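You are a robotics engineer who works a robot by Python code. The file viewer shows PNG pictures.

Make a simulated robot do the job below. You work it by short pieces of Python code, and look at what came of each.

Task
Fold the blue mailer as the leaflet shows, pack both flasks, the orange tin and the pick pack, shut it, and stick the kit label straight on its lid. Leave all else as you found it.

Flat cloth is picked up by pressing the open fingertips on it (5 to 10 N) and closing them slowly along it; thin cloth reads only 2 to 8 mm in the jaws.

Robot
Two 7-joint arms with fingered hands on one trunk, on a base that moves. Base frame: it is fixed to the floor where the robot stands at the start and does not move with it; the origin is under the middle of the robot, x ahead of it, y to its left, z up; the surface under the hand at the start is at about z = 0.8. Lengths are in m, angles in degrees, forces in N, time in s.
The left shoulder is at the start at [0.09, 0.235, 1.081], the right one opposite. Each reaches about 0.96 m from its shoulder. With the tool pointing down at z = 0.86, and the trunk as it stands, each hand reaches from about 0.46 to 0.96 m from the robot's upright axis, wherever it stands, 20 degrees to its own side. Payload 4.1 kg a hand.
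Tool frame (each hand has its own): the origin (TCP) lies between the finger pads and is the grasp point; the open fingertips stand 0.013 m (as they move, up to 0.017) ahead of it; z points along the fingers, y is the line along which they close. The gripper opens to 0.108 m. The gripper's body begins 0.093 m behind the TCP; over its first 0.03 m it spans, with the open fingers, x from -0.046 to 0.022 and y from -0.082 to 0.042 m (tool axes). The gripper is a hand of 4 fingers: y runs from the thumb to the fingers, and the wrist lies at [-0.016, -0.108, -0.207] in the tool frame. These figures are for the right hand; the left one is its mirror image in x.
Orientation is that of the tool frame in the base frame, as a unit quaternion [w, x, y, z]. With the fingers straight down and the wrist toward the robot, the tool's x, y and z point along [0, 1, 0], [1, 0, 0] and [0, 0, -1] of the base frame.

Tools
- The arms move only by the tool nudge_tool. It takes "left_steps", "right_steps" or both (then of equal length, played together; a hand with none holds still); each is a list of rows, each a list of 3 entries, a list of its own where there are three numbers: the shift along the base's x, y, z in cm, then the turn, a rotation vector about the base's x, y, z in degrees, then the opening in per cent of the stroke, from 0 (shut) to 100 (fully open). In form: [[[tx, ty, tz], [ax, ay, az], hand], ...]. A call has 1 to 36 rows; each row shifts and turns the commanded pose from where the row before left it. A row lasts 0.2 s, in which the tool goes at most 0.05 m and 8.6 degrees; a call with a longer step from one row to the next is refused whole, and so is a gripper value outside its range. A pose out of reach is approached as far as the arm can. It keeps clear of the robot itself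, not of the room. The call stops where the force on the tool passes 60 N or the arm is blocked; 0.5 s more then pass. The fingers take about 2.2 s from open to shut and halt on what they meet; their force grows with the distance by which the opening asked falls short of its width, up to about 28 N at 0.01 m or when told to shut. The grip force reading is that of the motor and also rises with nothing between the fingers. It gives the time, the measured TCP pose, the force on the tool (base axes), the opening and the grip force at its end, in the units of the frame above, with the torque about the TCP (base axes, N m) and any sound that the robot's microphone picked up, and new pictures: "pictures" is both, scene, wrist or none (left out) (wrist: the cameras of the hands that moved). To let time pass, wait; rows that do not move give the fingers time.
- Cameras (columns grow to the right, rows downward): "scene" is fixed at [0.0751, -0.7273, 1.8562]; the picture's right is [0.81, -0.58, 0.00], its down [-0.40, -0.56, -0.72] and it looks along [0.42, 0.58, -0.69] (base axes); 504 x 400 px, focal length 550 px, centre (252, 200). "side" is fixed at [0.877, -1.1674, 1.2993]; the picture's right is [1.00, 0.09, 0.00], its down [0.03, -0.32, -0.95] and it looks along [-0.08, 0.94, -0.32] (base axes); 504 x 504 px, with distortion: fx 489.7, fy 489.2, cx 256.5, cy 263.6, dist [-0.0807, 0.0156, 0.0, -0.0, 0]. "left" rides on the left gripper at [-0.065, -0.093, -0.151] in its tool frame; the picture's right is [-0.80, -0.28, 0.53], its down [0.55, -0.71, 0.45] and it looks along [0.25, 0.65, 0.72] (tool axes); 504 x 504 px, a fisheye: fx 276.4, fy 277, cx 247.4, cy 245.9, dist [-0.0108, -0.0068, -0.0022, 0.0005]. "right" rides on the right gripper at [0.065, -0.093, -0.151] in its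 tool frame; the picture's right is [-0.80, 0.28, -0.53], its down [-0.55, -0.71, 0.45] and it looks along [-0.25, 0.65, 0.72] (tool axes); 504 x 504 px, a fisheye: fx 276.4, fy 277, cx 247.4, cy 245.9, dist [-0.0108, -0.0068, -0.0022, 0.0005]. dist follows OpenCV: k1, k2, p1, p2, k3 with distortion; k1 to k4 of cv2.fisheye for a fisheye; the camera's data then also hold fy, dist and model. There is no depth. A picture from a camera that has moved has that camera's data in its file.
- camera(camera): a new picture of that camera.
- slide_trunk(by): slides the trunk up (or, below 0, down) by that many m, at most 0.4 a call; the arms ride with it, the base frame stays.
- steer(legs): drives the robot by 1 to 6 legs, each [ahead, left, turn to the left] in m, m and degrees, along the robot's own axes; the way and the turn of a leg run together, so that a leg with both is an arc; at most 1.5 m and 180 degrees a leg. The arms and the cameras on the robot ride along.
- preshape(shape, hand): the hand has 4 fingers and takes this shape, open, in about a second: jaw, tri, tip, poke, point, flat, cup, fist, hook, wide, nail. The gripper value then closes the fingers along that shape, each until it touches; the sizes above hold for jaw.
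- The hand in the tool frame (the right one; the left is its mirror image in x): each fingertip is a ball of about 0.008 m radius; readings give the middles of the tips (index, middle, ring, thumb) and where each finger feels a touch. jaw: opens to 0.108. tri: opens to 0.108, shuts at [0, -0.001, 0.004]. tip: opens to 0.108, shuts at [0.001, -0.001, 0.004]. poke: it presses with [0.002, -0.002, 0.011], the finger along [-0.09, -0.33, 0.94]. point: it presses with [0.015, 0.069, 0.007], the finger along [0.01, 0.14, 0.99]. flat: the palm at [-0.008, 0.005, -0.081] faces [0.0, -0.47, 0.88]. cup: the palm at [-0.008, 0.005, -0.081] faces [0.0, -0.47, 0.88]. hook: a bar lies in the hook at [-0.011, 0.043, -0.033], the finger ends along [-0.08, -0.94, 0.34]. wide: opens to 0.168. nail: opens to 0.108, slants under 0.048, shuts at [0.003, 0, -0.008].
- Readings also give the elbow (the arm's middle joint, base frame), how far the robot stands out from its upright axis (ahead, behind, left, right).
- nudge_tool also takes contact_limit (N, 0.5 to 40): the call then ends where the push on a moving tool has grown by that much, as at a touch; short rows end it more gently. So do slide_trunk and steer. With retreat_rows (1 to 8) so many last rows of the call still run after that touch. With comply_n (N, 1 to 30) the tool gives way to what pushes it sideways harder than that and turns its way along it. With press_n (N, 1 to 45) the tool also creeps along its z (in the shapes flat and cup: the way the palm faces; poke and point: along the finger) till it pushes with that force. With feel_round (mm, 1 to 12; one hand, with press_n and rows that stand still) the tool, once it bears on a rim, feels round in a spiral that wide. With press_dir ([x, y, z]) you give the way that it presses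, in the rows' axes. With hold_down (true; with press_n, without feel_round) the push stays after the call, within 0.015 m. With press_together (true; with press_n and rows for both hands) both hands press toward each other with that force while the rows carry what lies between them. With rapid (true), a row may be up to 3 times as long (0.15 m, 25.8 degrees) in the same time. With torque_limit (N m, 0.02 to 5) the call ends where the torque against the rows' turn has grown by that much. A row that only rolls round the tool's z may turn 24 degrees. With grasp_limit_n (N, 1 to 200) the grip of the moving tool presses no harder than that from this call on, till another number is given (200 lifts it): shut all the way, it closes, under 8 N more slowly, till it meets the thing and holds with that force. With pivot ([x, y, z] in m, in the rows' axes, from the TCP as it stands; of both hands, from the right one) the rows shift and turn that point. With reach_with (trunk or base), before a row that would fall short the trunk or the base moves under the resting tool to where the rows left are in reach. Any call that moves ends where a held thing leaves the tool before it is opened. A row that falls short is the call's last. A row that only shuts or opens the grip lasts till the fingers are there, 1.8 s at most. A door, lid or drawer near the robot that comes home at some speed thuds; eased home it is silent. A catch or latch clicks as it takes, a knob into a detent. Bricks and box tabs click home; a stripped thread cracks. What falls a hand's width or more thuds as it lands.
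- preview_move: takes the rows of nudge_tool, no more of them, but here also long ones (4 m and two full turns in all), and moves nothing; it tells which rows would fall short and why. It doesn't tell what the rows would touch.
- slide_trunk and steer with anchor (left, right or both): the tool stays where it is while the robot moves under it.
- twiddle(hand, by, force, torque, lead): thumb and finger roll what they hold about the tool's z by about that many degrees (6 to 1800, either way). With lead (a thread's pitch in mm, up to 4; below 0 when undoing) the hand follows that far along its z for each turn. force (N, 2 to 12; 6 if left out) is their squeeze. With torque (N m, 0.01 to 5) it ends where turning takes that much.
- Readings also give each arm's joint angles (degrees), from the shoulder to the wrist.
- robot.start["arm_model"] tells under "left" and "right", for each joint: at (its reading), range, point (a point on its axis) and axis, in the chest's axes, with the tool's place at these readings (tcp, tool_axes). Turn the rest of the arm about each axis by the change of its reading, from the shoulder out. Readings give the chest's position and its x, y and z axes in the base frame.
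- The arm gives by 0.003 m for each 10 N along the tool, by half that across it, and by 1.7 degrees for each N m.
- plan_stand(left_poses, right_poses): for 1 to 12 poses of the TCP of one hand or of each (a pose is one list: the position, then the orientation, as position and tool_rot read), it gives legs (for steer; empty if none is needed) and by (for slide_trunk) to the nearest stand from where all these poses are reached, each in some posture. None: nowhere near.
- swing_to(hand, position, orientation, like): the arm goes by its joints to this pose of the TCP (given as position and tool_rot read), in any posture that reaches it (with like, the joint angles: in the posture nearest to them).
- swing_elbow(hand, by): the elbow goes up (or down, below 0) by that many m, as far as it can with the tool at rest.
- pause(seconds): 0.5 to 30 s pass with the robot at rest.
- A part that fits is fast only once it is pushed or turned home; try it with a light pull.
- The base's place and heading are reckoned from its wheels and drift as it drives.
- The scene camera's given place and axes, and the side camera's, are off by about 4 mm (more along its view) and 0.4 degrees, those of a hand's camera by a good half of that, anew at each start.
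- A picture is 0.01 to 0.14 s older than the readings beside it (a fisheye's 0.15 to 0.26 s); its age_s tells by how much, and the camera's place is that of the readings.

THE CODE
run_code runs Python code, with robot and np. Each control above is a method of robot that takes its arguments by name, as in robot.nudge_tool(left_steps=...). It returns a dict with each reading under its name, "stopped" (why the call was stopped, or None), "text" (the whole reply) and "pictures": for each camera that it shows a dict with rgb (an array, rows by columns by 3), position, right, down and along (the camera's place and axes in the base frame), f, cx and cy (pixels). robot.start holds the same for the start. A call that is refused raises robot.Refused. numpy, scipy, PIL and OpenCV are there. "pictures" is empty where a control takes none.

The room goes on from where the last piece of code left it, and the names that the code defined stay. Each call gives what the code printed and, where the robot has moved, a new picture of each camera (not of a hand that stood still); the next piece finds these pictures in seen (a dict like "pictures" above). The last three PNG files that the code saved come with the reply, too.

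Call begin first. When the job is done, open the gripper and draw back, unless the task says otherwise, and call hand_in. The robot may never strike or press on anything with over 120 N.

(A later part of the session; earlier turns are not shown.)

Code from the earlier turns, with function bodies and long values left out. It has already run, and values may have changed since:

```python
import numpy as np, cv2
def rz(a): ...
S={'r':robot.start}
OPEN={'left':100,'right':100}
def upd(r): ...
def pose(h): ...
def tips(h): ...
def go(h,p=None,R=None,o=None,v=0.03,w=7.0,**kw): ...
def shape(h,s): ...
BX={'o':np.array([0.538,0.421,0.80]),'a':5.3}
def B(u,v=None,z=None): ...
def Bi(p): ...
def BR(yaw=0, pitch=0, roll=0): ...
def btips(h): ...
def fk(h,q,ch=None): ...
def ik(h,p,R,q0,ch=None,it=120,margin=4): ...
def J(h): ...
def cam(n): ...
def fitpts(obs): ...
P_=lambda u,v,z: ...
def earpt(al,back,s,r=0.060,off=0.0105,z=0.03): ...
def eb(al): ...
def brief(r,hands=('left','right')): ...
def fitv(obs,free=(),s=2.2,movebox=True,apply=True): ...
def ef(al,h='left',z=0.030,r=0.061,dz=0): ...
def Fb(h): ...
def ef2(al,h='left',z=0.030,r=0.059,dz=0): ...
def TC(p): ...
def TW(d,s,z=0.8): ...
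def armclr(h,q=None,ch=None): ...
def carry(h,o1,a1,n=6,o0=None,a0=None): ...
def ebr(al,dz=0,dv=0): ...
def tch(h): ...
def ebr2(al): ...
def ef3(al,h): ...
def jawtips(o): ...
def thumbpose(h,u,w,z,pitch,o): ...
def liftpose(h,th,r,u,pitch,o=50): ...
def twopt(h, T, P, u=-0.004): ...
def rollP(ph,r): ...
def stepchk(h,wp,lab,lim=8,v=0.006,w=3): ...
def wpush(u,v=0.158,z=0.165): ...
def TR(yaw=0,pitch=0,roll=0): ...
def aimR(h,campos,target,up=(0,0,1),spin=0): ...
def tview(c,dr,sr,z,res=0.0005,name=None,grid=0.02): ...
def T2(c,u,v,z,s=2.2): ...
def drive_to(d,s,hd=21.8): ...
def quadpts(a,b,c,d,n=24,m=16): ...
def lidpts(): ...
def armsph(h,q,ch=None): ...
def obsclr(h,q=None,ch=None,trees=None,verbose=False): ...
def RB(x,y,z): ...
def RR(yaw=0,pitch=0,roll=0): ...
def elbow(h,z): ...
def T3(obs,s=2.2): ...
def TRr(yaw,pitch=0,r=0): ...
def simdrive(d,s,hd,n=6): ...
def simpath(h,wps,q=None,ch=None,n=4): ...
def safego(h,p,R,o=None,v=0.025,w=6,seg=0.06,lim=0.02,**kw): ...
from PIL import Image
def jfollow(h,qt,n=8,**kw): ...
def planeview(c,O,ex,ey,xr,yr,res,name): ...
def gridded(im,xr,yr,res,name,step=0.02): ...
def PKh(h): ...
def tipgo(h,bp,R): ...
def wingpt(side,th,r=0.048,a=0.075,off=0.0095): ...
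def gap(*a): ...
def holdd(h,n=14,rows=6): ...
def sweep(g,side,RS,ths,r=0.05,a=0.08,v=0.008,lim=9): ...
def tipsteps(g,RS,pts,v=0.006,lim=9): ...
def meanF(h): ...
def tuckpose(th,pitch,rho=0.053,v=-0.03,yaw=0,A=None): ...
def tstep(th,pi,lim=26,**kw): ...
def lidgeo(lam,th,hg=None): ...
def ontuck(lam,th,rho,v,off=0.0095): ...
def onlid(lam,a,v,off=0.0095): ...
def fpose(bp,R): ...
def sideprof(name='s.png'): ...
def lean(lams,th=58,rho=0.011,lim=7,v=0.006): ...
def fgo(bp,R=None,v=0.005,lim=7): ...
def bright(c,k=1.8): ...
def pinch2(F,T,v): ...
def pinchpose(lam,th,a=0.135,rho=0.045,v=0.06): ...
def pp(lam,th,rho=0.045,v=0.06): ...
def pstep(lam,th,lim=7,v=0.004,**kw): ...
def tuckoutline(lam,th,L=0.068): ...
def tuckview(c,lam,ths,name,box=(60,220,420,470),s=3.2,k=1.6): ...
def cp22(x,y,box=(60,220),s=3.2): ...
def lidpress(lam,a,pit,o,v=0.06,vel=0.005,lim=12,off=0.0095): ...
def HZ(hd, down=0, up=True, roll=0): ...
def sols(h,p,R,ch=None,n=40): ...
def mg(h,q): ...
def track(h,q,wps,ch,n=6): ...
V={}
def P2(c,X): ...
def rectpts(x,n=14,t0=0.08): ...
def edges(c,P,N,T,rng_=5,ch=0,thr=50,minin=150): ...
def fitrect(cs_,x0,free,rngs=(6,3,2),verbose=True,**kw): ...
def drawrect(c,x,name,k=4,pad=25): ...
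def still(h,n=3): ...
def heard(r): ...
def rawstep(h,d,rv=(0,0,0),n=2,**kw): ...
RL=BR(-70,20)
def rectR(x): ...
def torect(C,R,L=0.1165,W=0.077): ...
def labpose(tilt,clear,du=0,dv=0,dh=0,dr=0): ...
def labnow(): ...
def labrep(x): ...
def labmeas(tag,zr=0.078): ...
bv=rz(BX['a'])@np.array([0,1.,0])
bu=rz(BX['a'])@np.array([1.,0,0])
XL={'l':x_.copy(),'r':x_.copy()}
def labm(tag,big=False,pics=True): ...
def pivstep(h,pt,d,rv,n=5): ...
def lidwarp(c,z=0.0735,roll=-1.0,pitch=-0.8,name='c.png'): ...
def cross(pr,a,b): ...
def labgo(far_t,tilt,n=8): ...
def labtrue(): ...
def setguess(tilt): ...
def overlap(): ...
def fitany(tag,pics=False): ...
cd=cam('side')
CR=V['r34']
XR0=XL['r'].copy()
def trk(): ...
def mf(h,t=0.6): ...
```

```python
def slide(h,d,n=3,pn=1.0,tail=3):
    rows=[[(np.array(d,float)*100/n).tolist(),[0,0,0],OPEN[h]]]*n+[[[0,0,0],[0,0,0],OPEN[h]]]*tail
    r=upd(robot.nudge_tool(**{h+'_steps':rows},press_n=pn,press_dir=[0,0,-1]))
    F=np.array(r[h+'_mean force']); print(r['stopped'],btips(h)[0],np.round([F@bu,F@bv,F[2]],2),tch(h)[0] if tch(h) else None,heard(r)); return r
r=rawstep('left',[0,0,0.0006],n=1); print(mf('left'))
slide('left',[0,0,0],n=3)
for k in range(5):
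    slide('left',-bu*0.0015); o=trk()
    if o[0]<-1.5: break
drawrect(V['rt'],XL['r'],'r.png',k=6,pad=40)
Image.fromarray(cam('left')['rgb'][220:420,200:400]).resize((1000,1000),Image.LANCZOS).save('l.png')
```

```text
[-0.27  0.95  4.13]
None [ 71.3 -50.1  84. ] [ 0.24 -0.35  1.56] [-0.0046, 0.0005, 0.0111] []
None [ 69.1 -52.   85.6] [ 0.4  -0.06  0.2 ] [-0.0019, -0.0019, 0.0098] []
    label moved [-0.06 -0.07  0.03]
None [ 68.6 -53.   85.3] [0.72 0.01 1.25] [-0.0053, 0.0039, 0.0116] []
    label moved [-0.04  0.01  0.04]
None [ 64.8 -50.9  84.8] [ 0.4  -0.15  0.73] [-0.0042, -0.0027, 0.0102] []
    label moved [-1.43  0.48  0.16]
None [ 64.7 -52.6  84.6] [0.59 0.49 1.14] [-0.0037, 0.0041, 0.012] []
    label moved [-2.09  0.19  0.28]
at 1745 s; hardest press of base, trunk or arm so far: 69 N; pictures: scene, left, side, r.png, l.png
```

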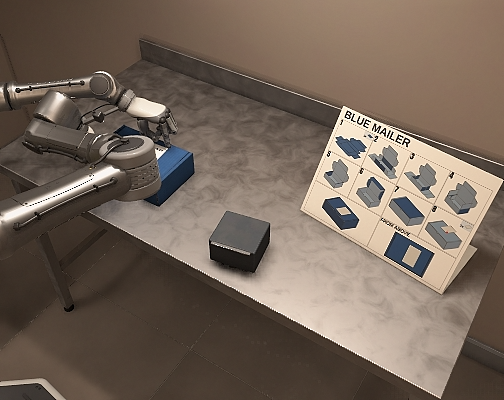

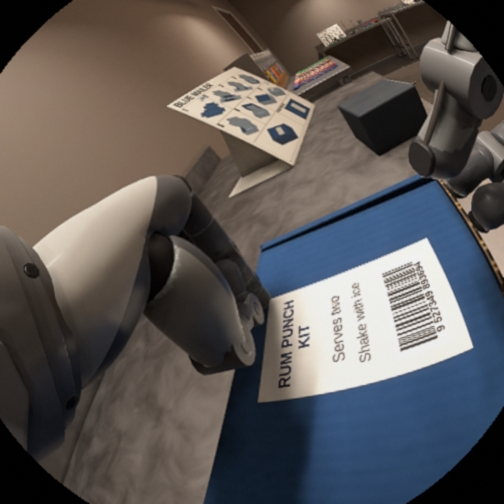

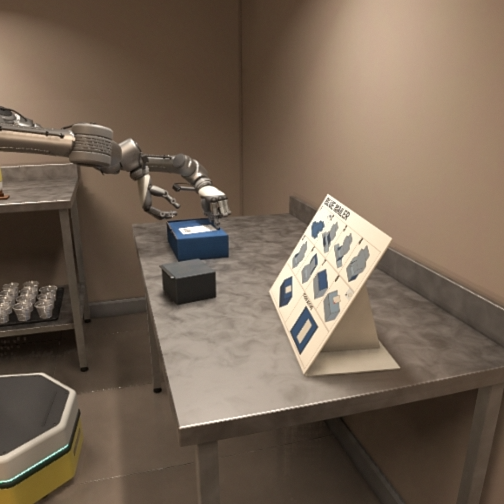

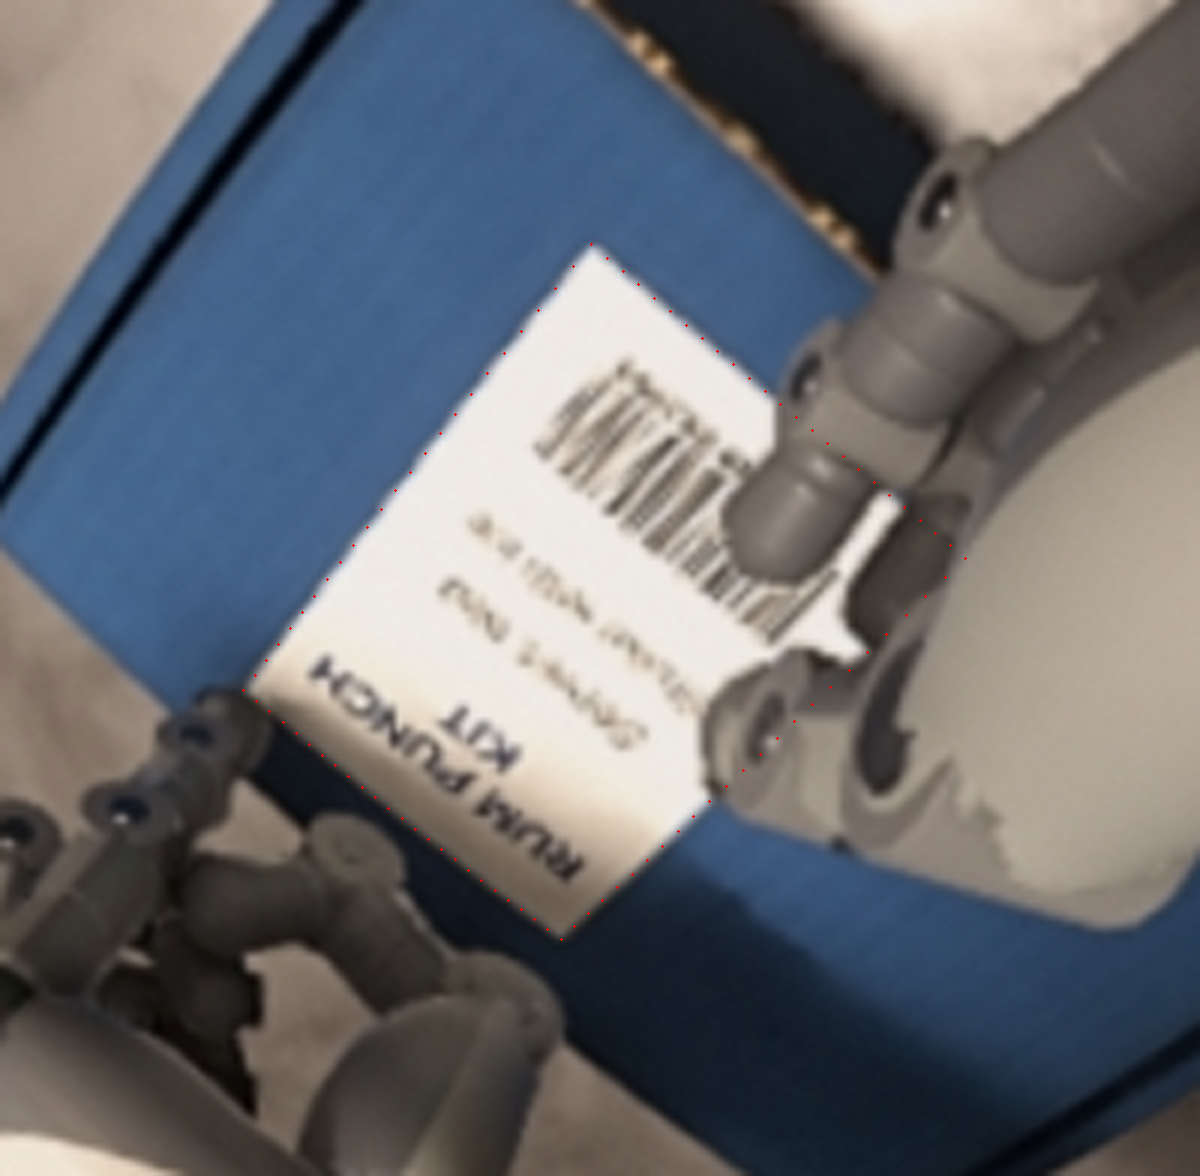

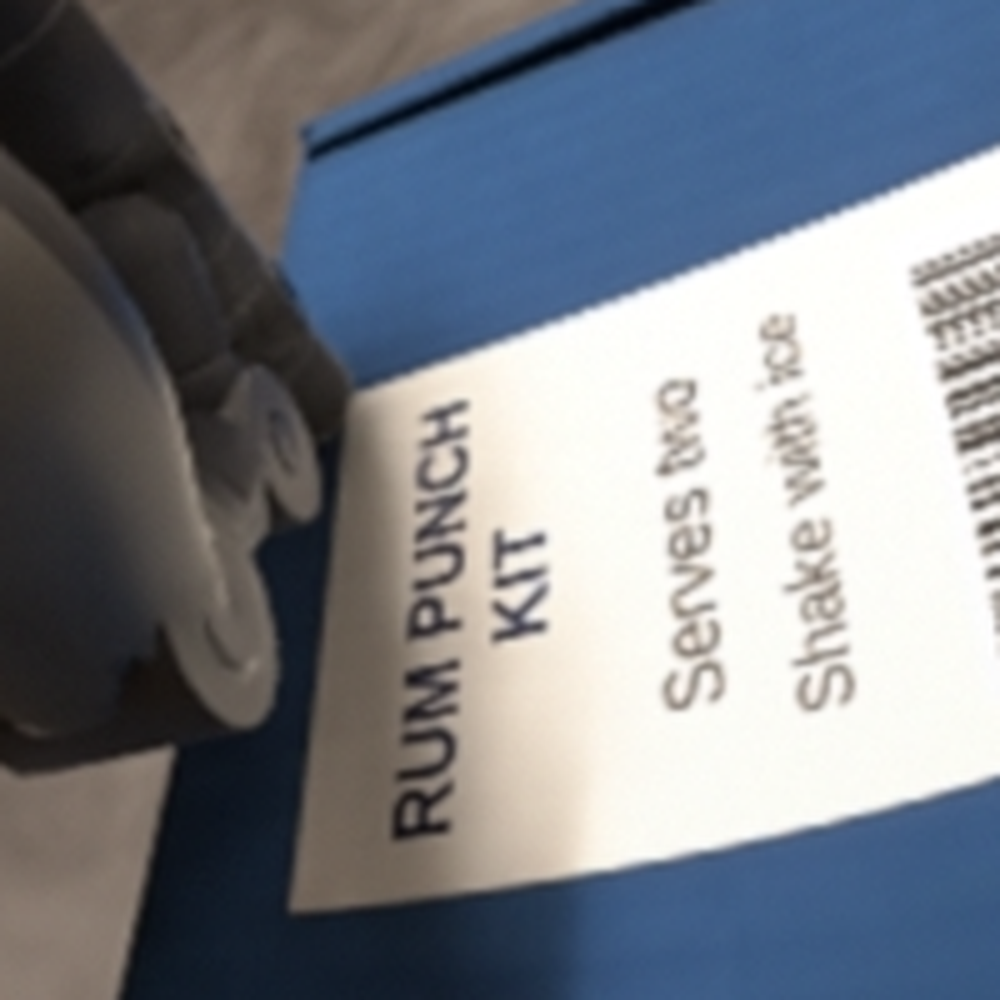

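```python
def gam(c):
    d=dict(c); g=c['rgb'].astype(float); 
    w=np.clip((g[...,0]/(g[...,2]+8)-0.55)/0.35,0,1)*255   # white-ness that ignores shadows
    d['rgb']=np.dstack([w,w,w]); return d
def warpR(c,z=0.0765):
    O=B(0,0,z); return planeview(c,O,-bv,bu,(-0.14,0.14),(-0.10,0.10),0.0004,None)
a=warpR(CR); b=warpR(V['rt'])
Image.fromarray(np.dstack([a[...,2],b[...,2],b[...,2]])).resize((1400,1000),Image.BICUBIC).save('c.png')
for c in (CR,V['rt']):
    x=fitrect([gam(c)],XL['r'],[0,1,3],rngs=(4,2),minin=170); labrep(x)
```

```text
[0.5403, 0.4082, 0.8742, 24.9827, -0.4295, -0.7463, 0.1165, 0.077] [43] med 0.71 rms 0.82
far edge (mm) [ 65.2 -18.3  74.6] centre [  7.1 -21.   74.2] hd 2.7 tilt -0.4 roll -0.7
[0.5382, 0.4074, 0.8742, 25.0688, -0.4295, -0.7463, 0.1165, 0.077] [39] med 0.71 rms 0.78
far edge (mm) [ 63.  -18.2  74.6] centre [  4.8 -21.   74.2] hd 2.79 tilt -0.4 roll -0.7
at 1745 s; hardest press of base, trunk or arm so far: 69 N; pictures: c.png
```

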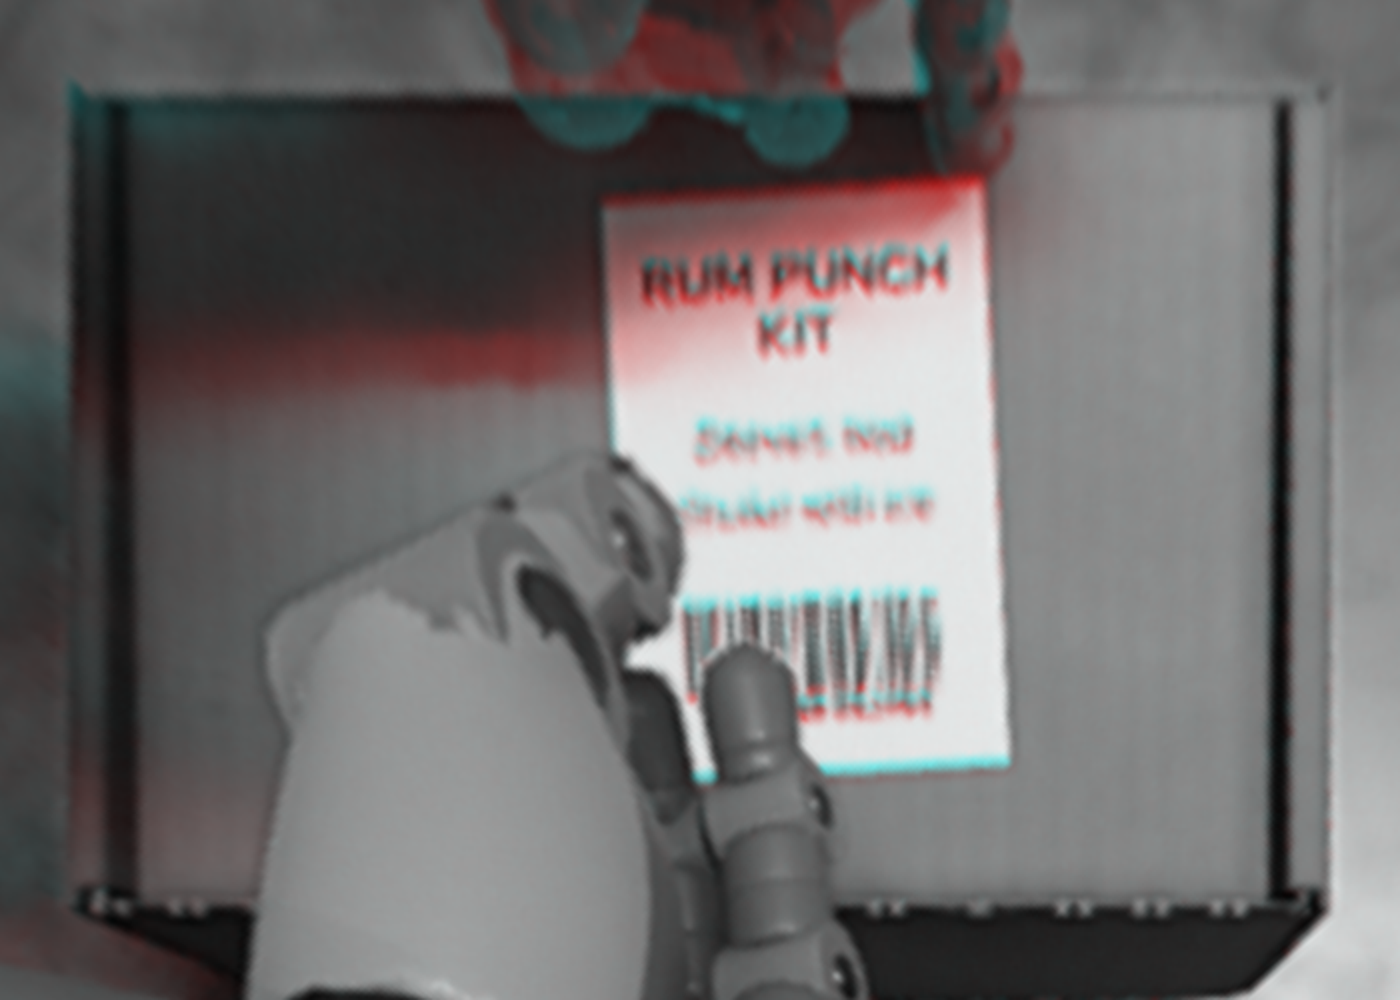

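```python
def slide2(h,d,yaw,n=4,pn=1.0,tail=3):
    p,R=pose(h); pv=(tips(h)[0]-[0,0,0.007]-p)
    rows=[[(np.array(d,float)*100/n).tolist(),[0,0,yaw/n],OPEN[h]]]*n+[[[0,0,0],[0,0,0],OPEN[h]]]*tail
    r=upd(robot.nudge_tool(**{h+'_steps':rows},press_n=pn,press_dir=[0,0,-1],pivot=pv.tolist()))
    F=np.array(r[h+'_mean force']); print(r['stopped'],btips(h)[0],np.round([F@bu,F@bv,F[2]],2),tch(h)[0] if tch(h) else None,heard(r)); return r
XG0=fitrect([gam(CR)],XR0,[0,1,3],rngs=(4,2),minin=170,verbose=False)
def trk():
    c=dict(CR); c['rgb']=cam('right')['rgb']; V['rt']=c
    XL['r']=fitrect([c],XL['r'],[0,1,3],rngs=(6,3,2),minin=170,verbose=False)
    xg=fitrect([gam(c)],XL['r'],[0,1,3],rngs=(4,2),minin=170,verbose=False)
    o=[]
    for x,x0 in ((XL['r'],XR0),(xg,XG0)):
        d=x[:3]-x0[:3]; o.append([d@bu*1000,d@bv*1000,x[3]-x0[3]])
    print('    label moved',np.round(o,2).tolist()); return np.mean(o,0)
slide2('left',-bu*0.002,-1.5); trk();
a=warpR(CR); b=warpR(V['rt'])
Image.fromarray(np.dstack([a[...,2],b[...,2],b[...,2]])).resize((1400,1000),Image.BICUBIC).save('c.png')
```

```text
None [ 62.3 -50.6  84.3] [-0.25 -0.02  0.58] [-0.0042, 0.0002, 0.0092] []
    label moved [[-5.62, 0.76, 0.56], [-5.87, 0.69, 0.39]]
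at 1747 s; hardest press of base, trunk or arm so far: 69 N; pictures: scene, side, c.png
```

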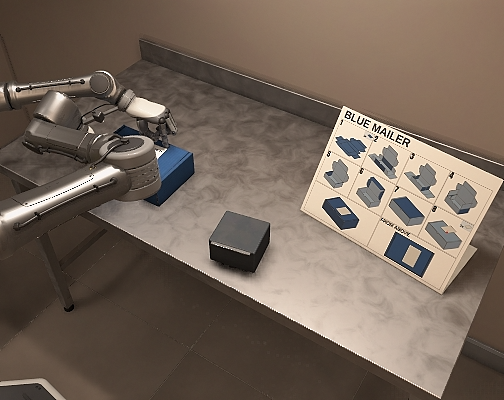

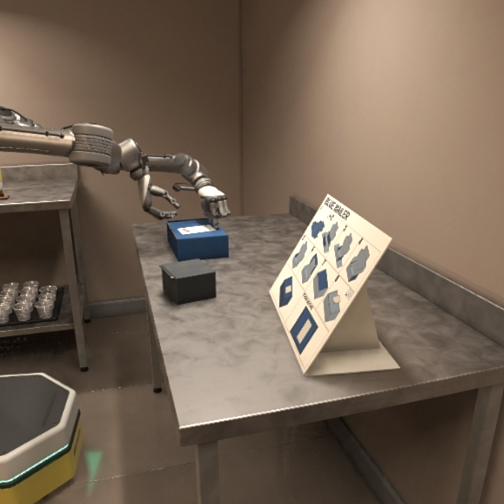

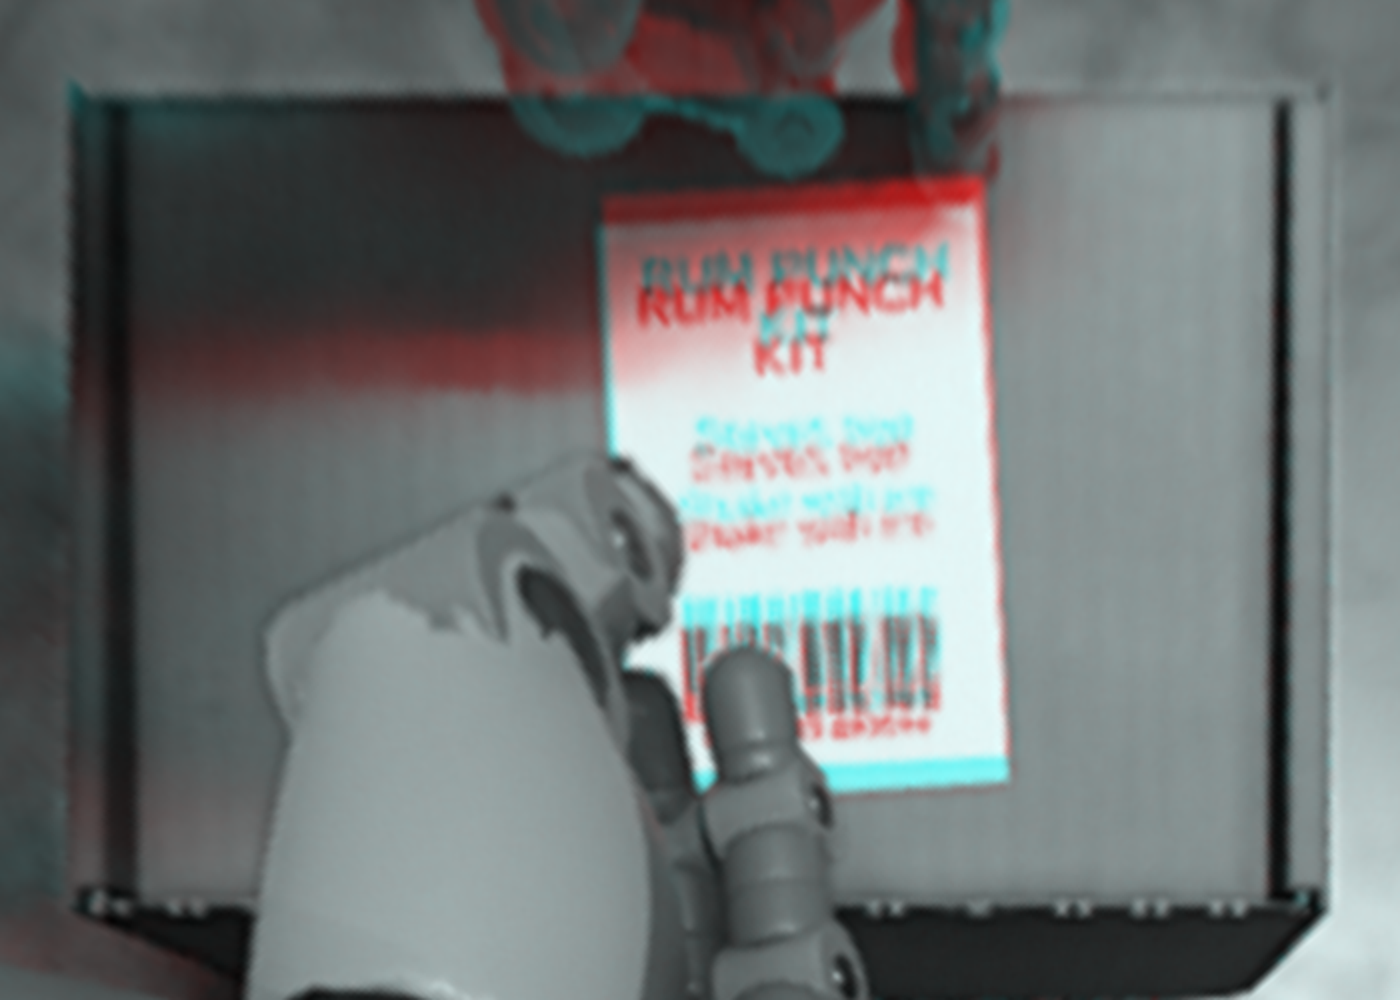

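```python
r=rawstep('left',bu*0.002+[0,0,0.006],n=3); trk()
safego('left',B(0.085,0.01,0.175)-RL@PKh('left'),RL,None,v=0.02,lim=0.0)
p,R=pose('right')
safego('right',p+[0,0,0.09]-bv*0.06-bu*0.03,R,40,v=0.03,lim=0.0)
q0=J('right'); print(q0)
for t in np.linspace(0,1,7):
    q=q0.copy(); q[6]=q0[6]+(q0[6]+178-q0[6])*t
    p,R=fk('right',q)[:2]; c,r_=armsph('right',q); cl,rl=armsph('left',J('left'))
    g=(np.linalg.norm(c[:,None]-cl[None],axis=2)-r_[:,None]-rl[None]).min()
    print(np.round(Bi(p),3),np.round(R[:,2],2),obsclr('right',q),round(g,3))
for yaw,pit in ((0,20),(20,20),(40,20),(60,20)):
    R=BR(yaw,pit); q,e=ik('right',B(-0.05,-0.07,0.085)-R@np.array([0.002,0.001,0.0033]),R,np.array([73,33,-73,118,38,-97,96.])); print(yaw,pit,np.round(q),round(e,4),mg('right',q))
```

```text
label moved [[-5.75, 0.62, 0.61], [-5.56, 0.58, 0.49]]
left [0.274  0.0348 0.9766] {'leaf': 0.465, 'lid': 0.097, 'disp': 0.345, 'wall': 0.394, 'table': 0.28} [66, 36, -48, 64, 100, -49, -39] 1.1364
right [ 0.0865 -0.0499  1.0382] {'leaf': 0.49, 'lid': 0.157, 'disp': 0.259, 'wall': 0.62, 'table': 0.376} [86, 38, -81, 118, 62, -88, -97] 1.2494
[ 86.3  38.  -80.7 117.9  62.5 -88.  -96.6]
[-0.104 -0.072  0.241] [ 0.82  0.35 -0.46] {'leaf': 0.49, 'lid': 0.157, 'disp': 0.259, 'wall': 0.62} 0.175
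[-0.114 -0.091  0.238] [ 0.89  0.05 -0.45] {'leaf': 0.483, 'lid': 0.156, 'disp': 0.259, 'wall': 0.63} 0.174
[-0.13  -0.102  0.231] [ 0.83 -0.25 -0.5 ] {'leaf': 0.483, 'lid': 0.155, 'disp': 0.248, 'wall': 0.645} 0.162
[-0.149 -0.102  0.222] [ 0.64 -0.47 -0.61] {'leaf': 0.49, 'lid': 0.154, 'disp': 0.244, 'wall': 0.648} 0.147
[-0.166 -0.093  0.213] [ 0.38 -0.55 -0.75] {'leaf': 0.501, 'lid': 0.154, 'disp': 0.248, 'wall': 0.64} 0.136
[-0.175 -0.075  0.206] [ 0.11 -0.47 -0.88] {'leaf': 0.513, 'lid': 0.153, 'disp': 0.259, 'wall': 0.632} 0.133
[-0.175 -0.054  0.204] [-0.1  -0.26 -0.96] {'leaf': 0.506, 'lid': 0.152, 'disp': 0.275, 'wall': 0.627} 0.14
0 20 [ 62.  35. -84. 101.   6. -68.  94.] 0.0 43.10863827962804
20 20 [ 60.  40. -81. 100.   8. -45.  78.] 0.0001 43.751916803146116
40 20 [ 63.  44. -83.  96.  24. -22.  56.] 0.0 47.70215431033678
60 20 [  84.   42. -113.   89.   57.   10.   33.] 0.0 33.84802556556197
at 1752 s; hardest press of base, trunk or arm so far: 69 N; pictures: scene, right, left, side
```

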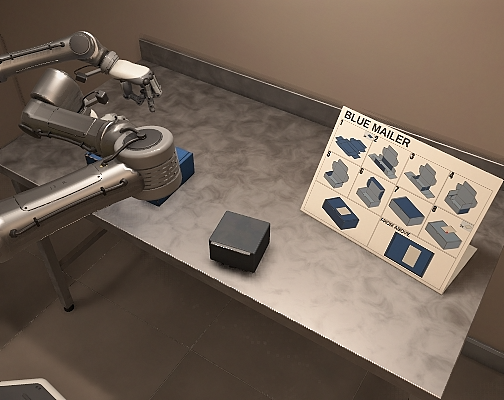

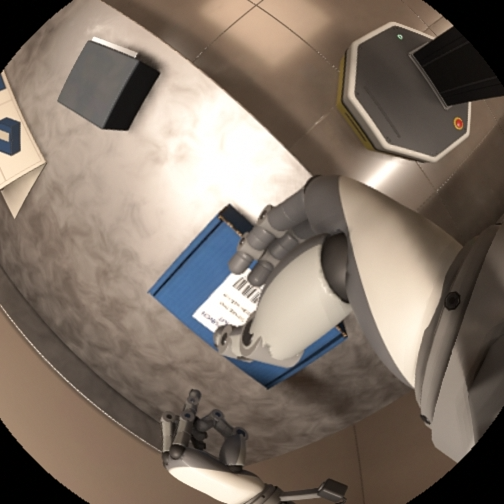

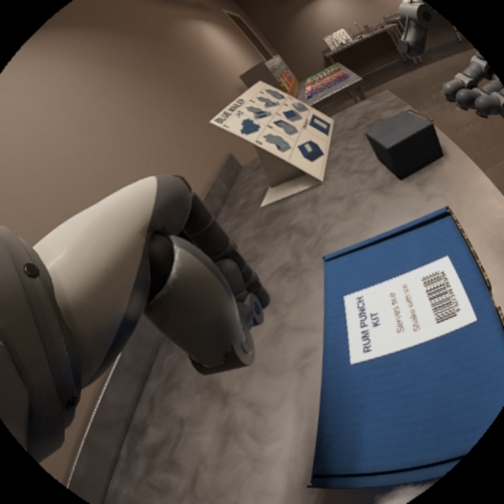

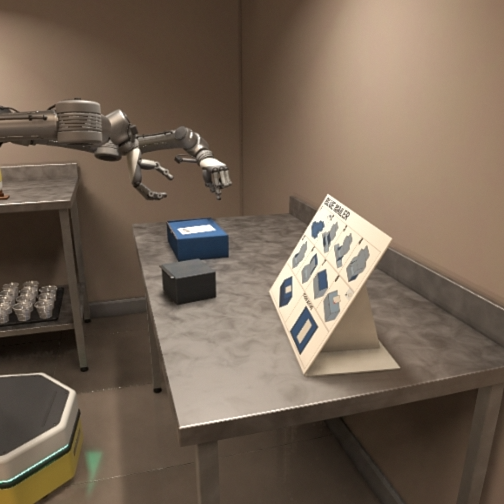

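```python
jfollow('right',[68,40,-76,108,25,-60,70],n=8)
shape('right','poke')
RRp=BR(20,20)
safego('right',B(-0.05,-0.075,0.13)-RRp@PKh('right'),RRp,None,v=0.03,lim=0.0)
upd(robot.pause(seconds=0.6))
CLf=cam('left')
def relmeas(c,x0,name=None):
    x=fitrect([c],x0,[0,1,2,3,4,5],rngs=(10,5,3,2),minin=150,verbose=False)
    R=rectR(x); Rb=R@rz(-(x[3]-BX['a']))
    w=planeview(c,x[:3],-Rb[:,1],Rb[:,0],(-0.16,0.12),(-0.10,0.10),0.0002,None); wf=w.astype(float); bl=wf[...,2]-wf[...,0]
    # x pixel k <-> v=160-k/5 ; row j <-> u=100-j/5 (label centre at 0,0)
    vs=np.array([110,80,50,20,-10,-40,-70]); us=[100-cross(bl[:,int((160-v)*5)-40:int((160-v)*5)+40].mean(1),40,150)/5 for v in vs]
    pr=np.polyfit(vs,us,1)
    uu=np.array([60,40,20,0,-20]); gl=[];gr=[]
    for u0 in uu:
        j=int((100-u0)*5); q=wf[j-40:j+40,:,2].mean(0); gl.append(160-(85+np.argmin(q[85:145]))/5); gr.append(160-(1245+np.argmin(q[1245:1320]))/5)
    if name: Image.fromarray(w).save(name)
    vc=(np.mean(gl)+np.mean(gr))/2; hb=(-np.degrees(pr[0])+np.degrees(np.polyfit(uu,(np.array(gl)+gr)/2,1)[0]))/2
    print('label u',round(82.2-np.polyval(pr,0),1),'v',round(-vc-0.3,1),'skew',round(x[3]-BX['a']-hb,2),'| rear',np.round(us,1),'gaps',np.round(gl,1),np.round(gr,1),'tilt',round(x[4],1),round(x[5],1))
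    return x
x=XL['l'].copy(); x[:3]-=bu*0.0057; XL['l']=relmeas(CLf,x,'c.png'); labrep(XL['l'])
```

```text
[82, 37, -77, 116, 57, -87, -77] [ 0.099 -0.059  1.032] 65 0.0437 0.144
[77, 36, -73, 115, 51, -86, -58] [ 0.104 -0.069  1.022] 65 0.0437 0.134
[71, 35, -69, 113, 44, -86, -40] [ 0.108 -0.074  1.01 ] 60 0.0437 0.127
[66, 33, -64, 112, 38, -85, -23] [ 0.111 -0.074  0.998] 53 0.0437 0.117
[60, 30, -58, 109, 31, -84, -7] [ 0.118 -0.068  0.987] 43 0.0437 0.106
[55, 26, -53, 108, 24, -82, 7] [ 0.122 -0.055  0.98 ] 33 0.0437 0.102
[50, 21, -47, 106, 18, -80, 20] [ 0.128 -0.035  0.974] 23 0.0437 0.098
[44, 17, -39, 105, 16, -78, 33] [ 0.132 -0.033  0.97 ] 15 0.0437 0.093
right [ 0.1302 -0.0558  0.931 ] {'leaf': 0.414, 'lid': 0.053, 'disp': 0.156, 'wall': 0.542, 'table': 0.208} [37, 20, -38, 106, 15, -66, 30] 0.941
label u 0.1 v -22.5 skew 3.41 | rear [82.4 82.4 82.2 82.2 82.2 82.  81.8] gaps [139.8 140.  140.  140.  139.8] [-94.6 -95.  -95.4 -96.  -96.2] tilt -1.8 -1.3
far edge (mm) [ 57.5 -18.6  72.7] centre [ -0.6 -22.3  70.9] hd 3.62 tilt -1.8 roll -1.3
at 1767 s; hardest press of base, trunk or arm so far: 69 N; pictures: scene, right, side, c.png
```

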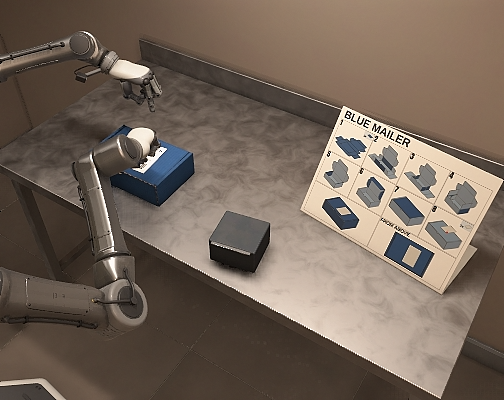

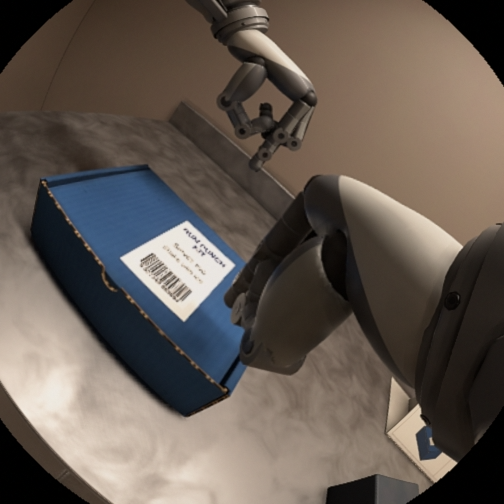

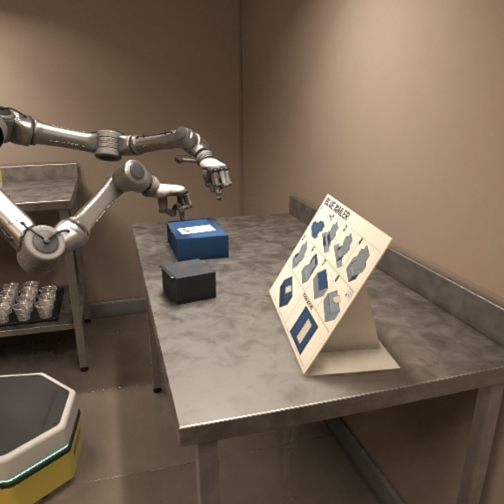

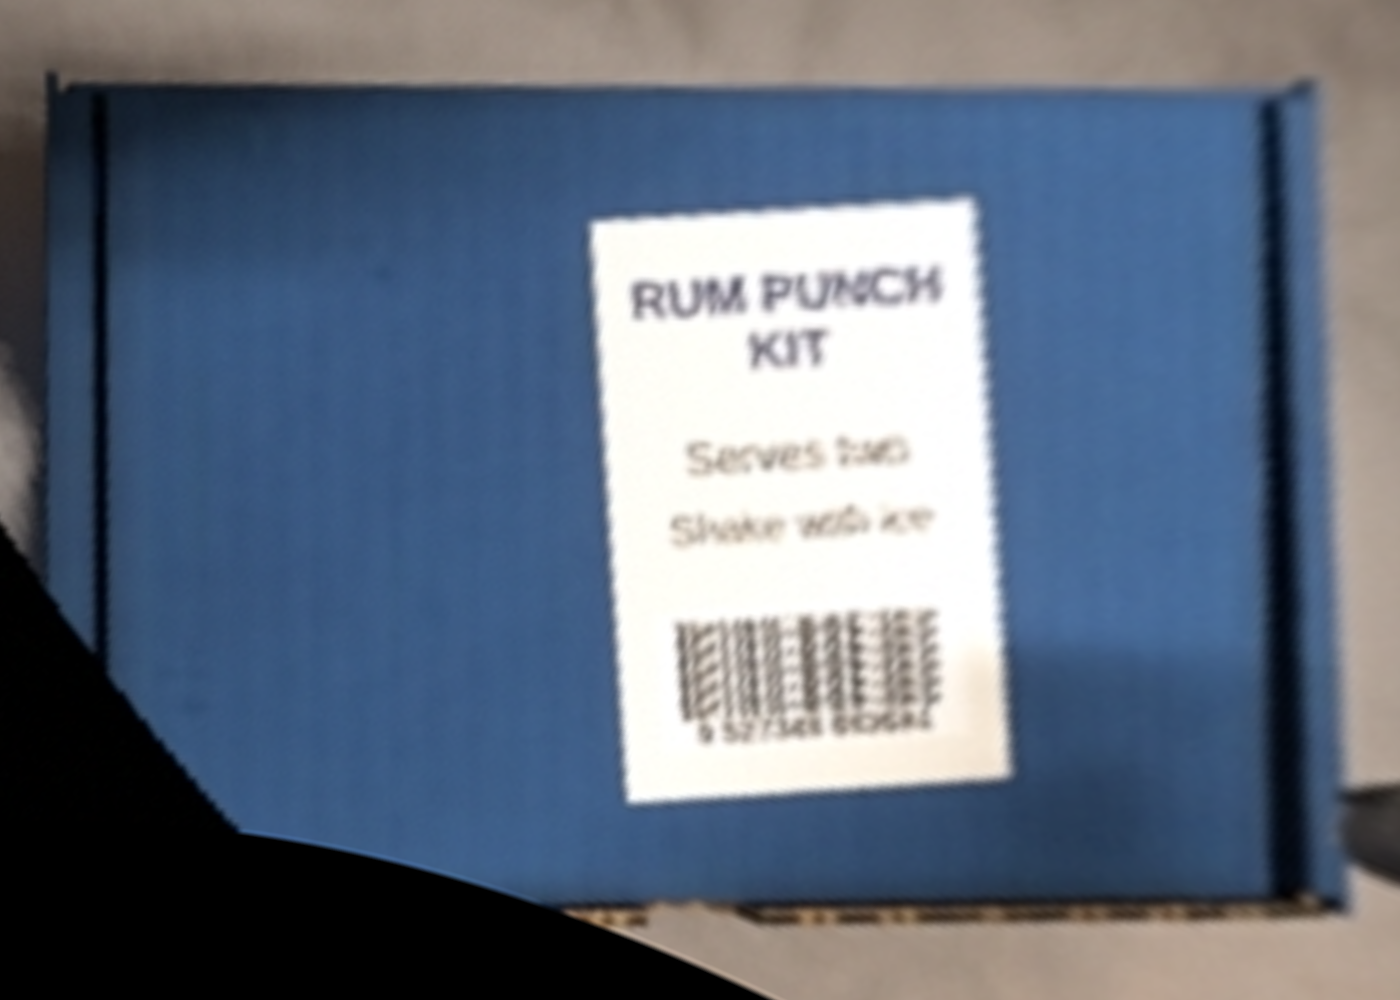

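```python
elbow('right',1.08)
go('right',B(-0.049,-0.074,0.090)-RRp@PKh('right'),RRp,None,v=0.008,w=3,contact_limit=2,ok=True)
print(mf('right'),btips('right')[0],armclr('right'))
CLf=cam('left'); XL['l']=relmeas(CLf,XL['l']); XL0=XL['l'].copy()
def trl():
    c=dict(CLf); c['rgb']=cam('left')['rgb']; V['lt']=c
    XL['l']=fitrect([c],XL['l'],[0,1,3],rngs=(6,3,2),minin=150,verbose=False)
    d=XL['l'][:3]-XL0[:3]; o=np.array([d@bu*1000,d@bv*1000,XL['l'][3]-XL0[3]]); print('    label moved',np.round(o,2)); return o
for k in range(3):
    slide('right',[0,0,0],n=6)
    if S['r']['right_mean force'][2]>0.5: break
trl()
Image.fromarray(V['lt']['rgb'][180:400,300:504]).resize((1020,1100),Image.LANCZOS).save('l.png')
```

```text
right elbow [-0.224 -0.411] 1.0708 [ 55.6  40.6 -69.5 106.8  14.9 -52.3  66.1]
t=1770.4 | r box=[-49.9, -76.6, 93.6] F=[-0.1, 0.0, 0.3] op=0.0002 g=0.0
    hardest press of base, trunk or arm so far: 69 N
    stops so far: 1
[0.17 0.26 0.35] [-48.9 -73.2  91.3] 0.19885323387943865
label u 0.0 v -22.5 skew 3.34 | rear [82.4 82.4 82.4 82.4 82.2 82.  81.8] gaps [139.8 140.  140.  140.  139.8] [-94.6 -95.  -95.6 -96.  -96.4] tilt -1.8 -1.3
None [-48.5 -72.1  88.2] [-0.05 -0.1  -0.09] None []
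None [-49.4 -72.2  83.8] [ 0.38 -0.21  0.02] None []
None [-47.7 -74.1  81.2] [ 0.   -0.17  0.75] [0.0047, 0.0047, 0.0114] []
    label moved [0.11 0.13 0.  ]
at 1777 s; hardest press of base, trunk or arm so far: 69 N; pictures: scene, right, side, l.png
```

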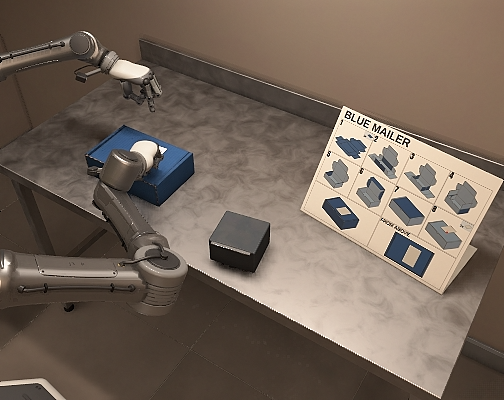

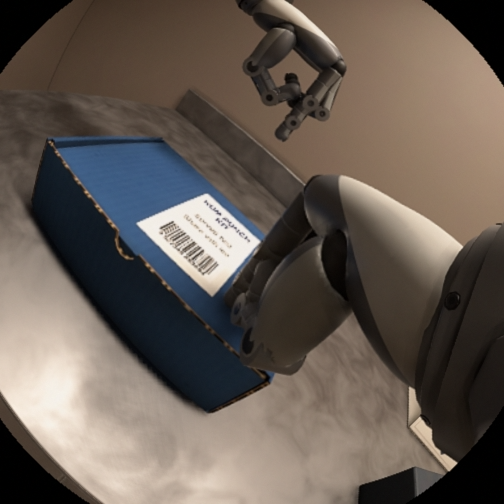

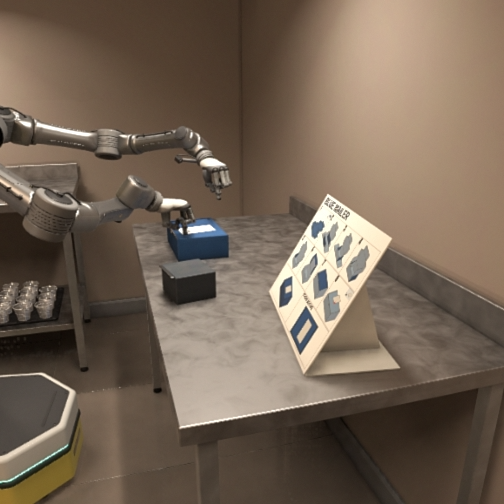

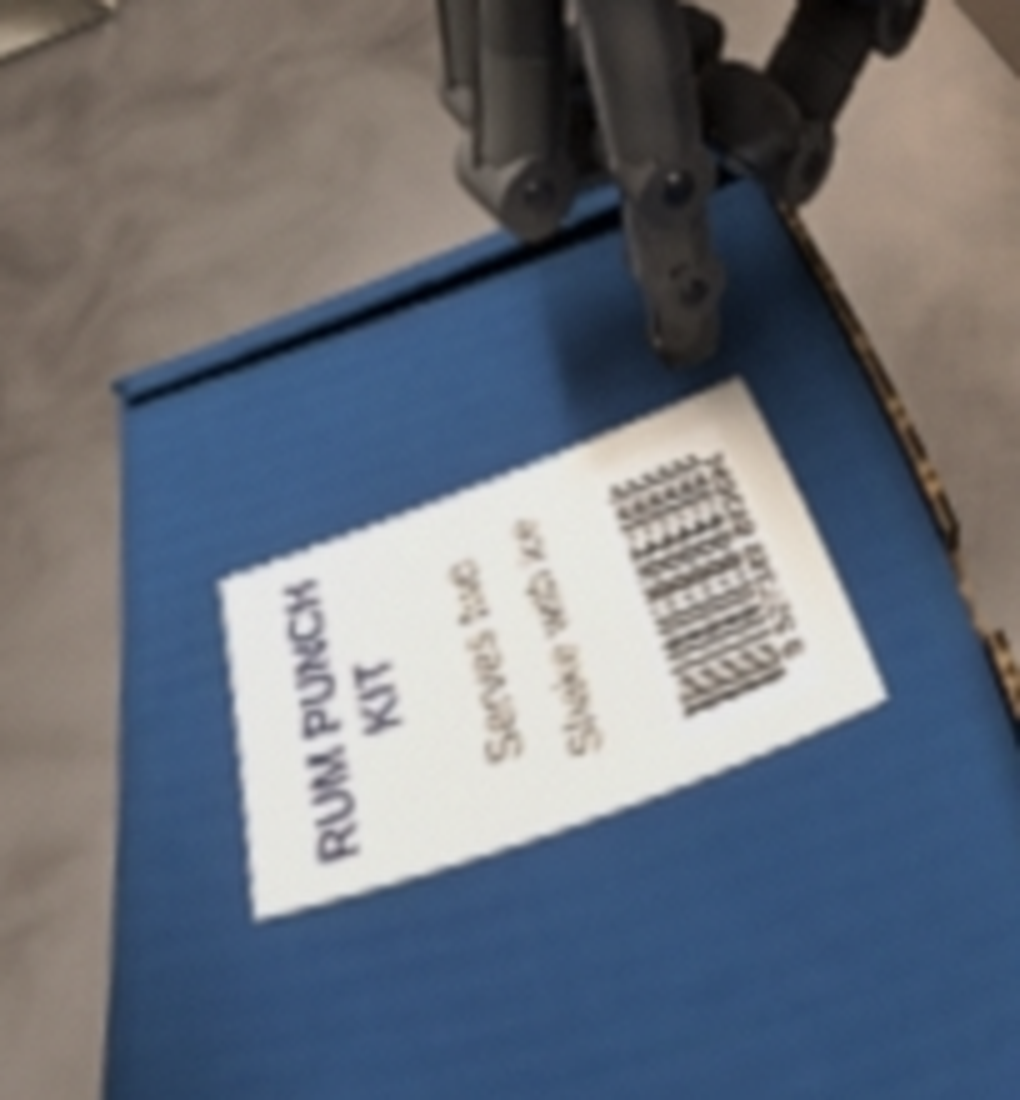

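```python
for k in range(9):
    slide('right',bv*(0.002 if k<2 else 0.001),n=3); o=trl()
    if o[2]<-2.0 or o[1]>2.5: break
Image.fromarray(V['lt']['rgb'][180:400,300:504]).resize((1020,1100),Image.LANCZOS).save('l.png')
```

```text
None [-48.1 -71.4  82. ] [-0.3  -0.04  1.15] [0.0052, 0.0034, 0.0122] []
    label moved [ 0.21  0.13 -0.01]
None [-48.4 -70.5  81. ] [-0.04 -0.01  0.73] [0.0031, -0.0003, 0.0109] []
    label moved [0.16 0.11 0.02]
None [-47.9 -69.1  82.9] [ 0.32 -0.21  1.21] [0.0014, -0.0027, 0.0098] []
    label moved [-0.06 -0.03 -0.02]
None [-51.3 -66.   80.3] [ 0.04 -0.5   1.18] [0.0029, -0.0041, 0.0088] []
    label moved [ 0.03  0.08 -0.01]
None [-46.5 -65.1  80.2] [-0.55 -0.54  1.89] [0.0052, 0.005, 0.0124] []
    label moved [ 0.17  0.14 -0.07]
None [-49.7 -64.9  81.3] [ 0.51 -0.16  1.25] [0.0045, 0.002, 0.0117] []
    label moved [ 0.07  0.55 -0.32]
None [-50.6 -64.8  81.7] [ 0.02 -0.24  0.96] [0.0044, 0.0004, 0.0094] []
    label moved [-0.    1.01 -0.63]
None [-47.3 -62.7  81.1] [-0.28 -0.09  0.83] [0.0019, -0.0019, 0.0101] []
    label moved [-0.05  1.95 -1.07]
None [-47.3 -61.7  83.6] [ 0.08 -0.46  1.66] [0.0042, 0.0041, 0.0122] []
    label moved [-0.23  2.82 -1.65]
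at 1792 s; hardest press of base, trunk or arm so far: 69 N; pictures: scene, right, side, l.png
```

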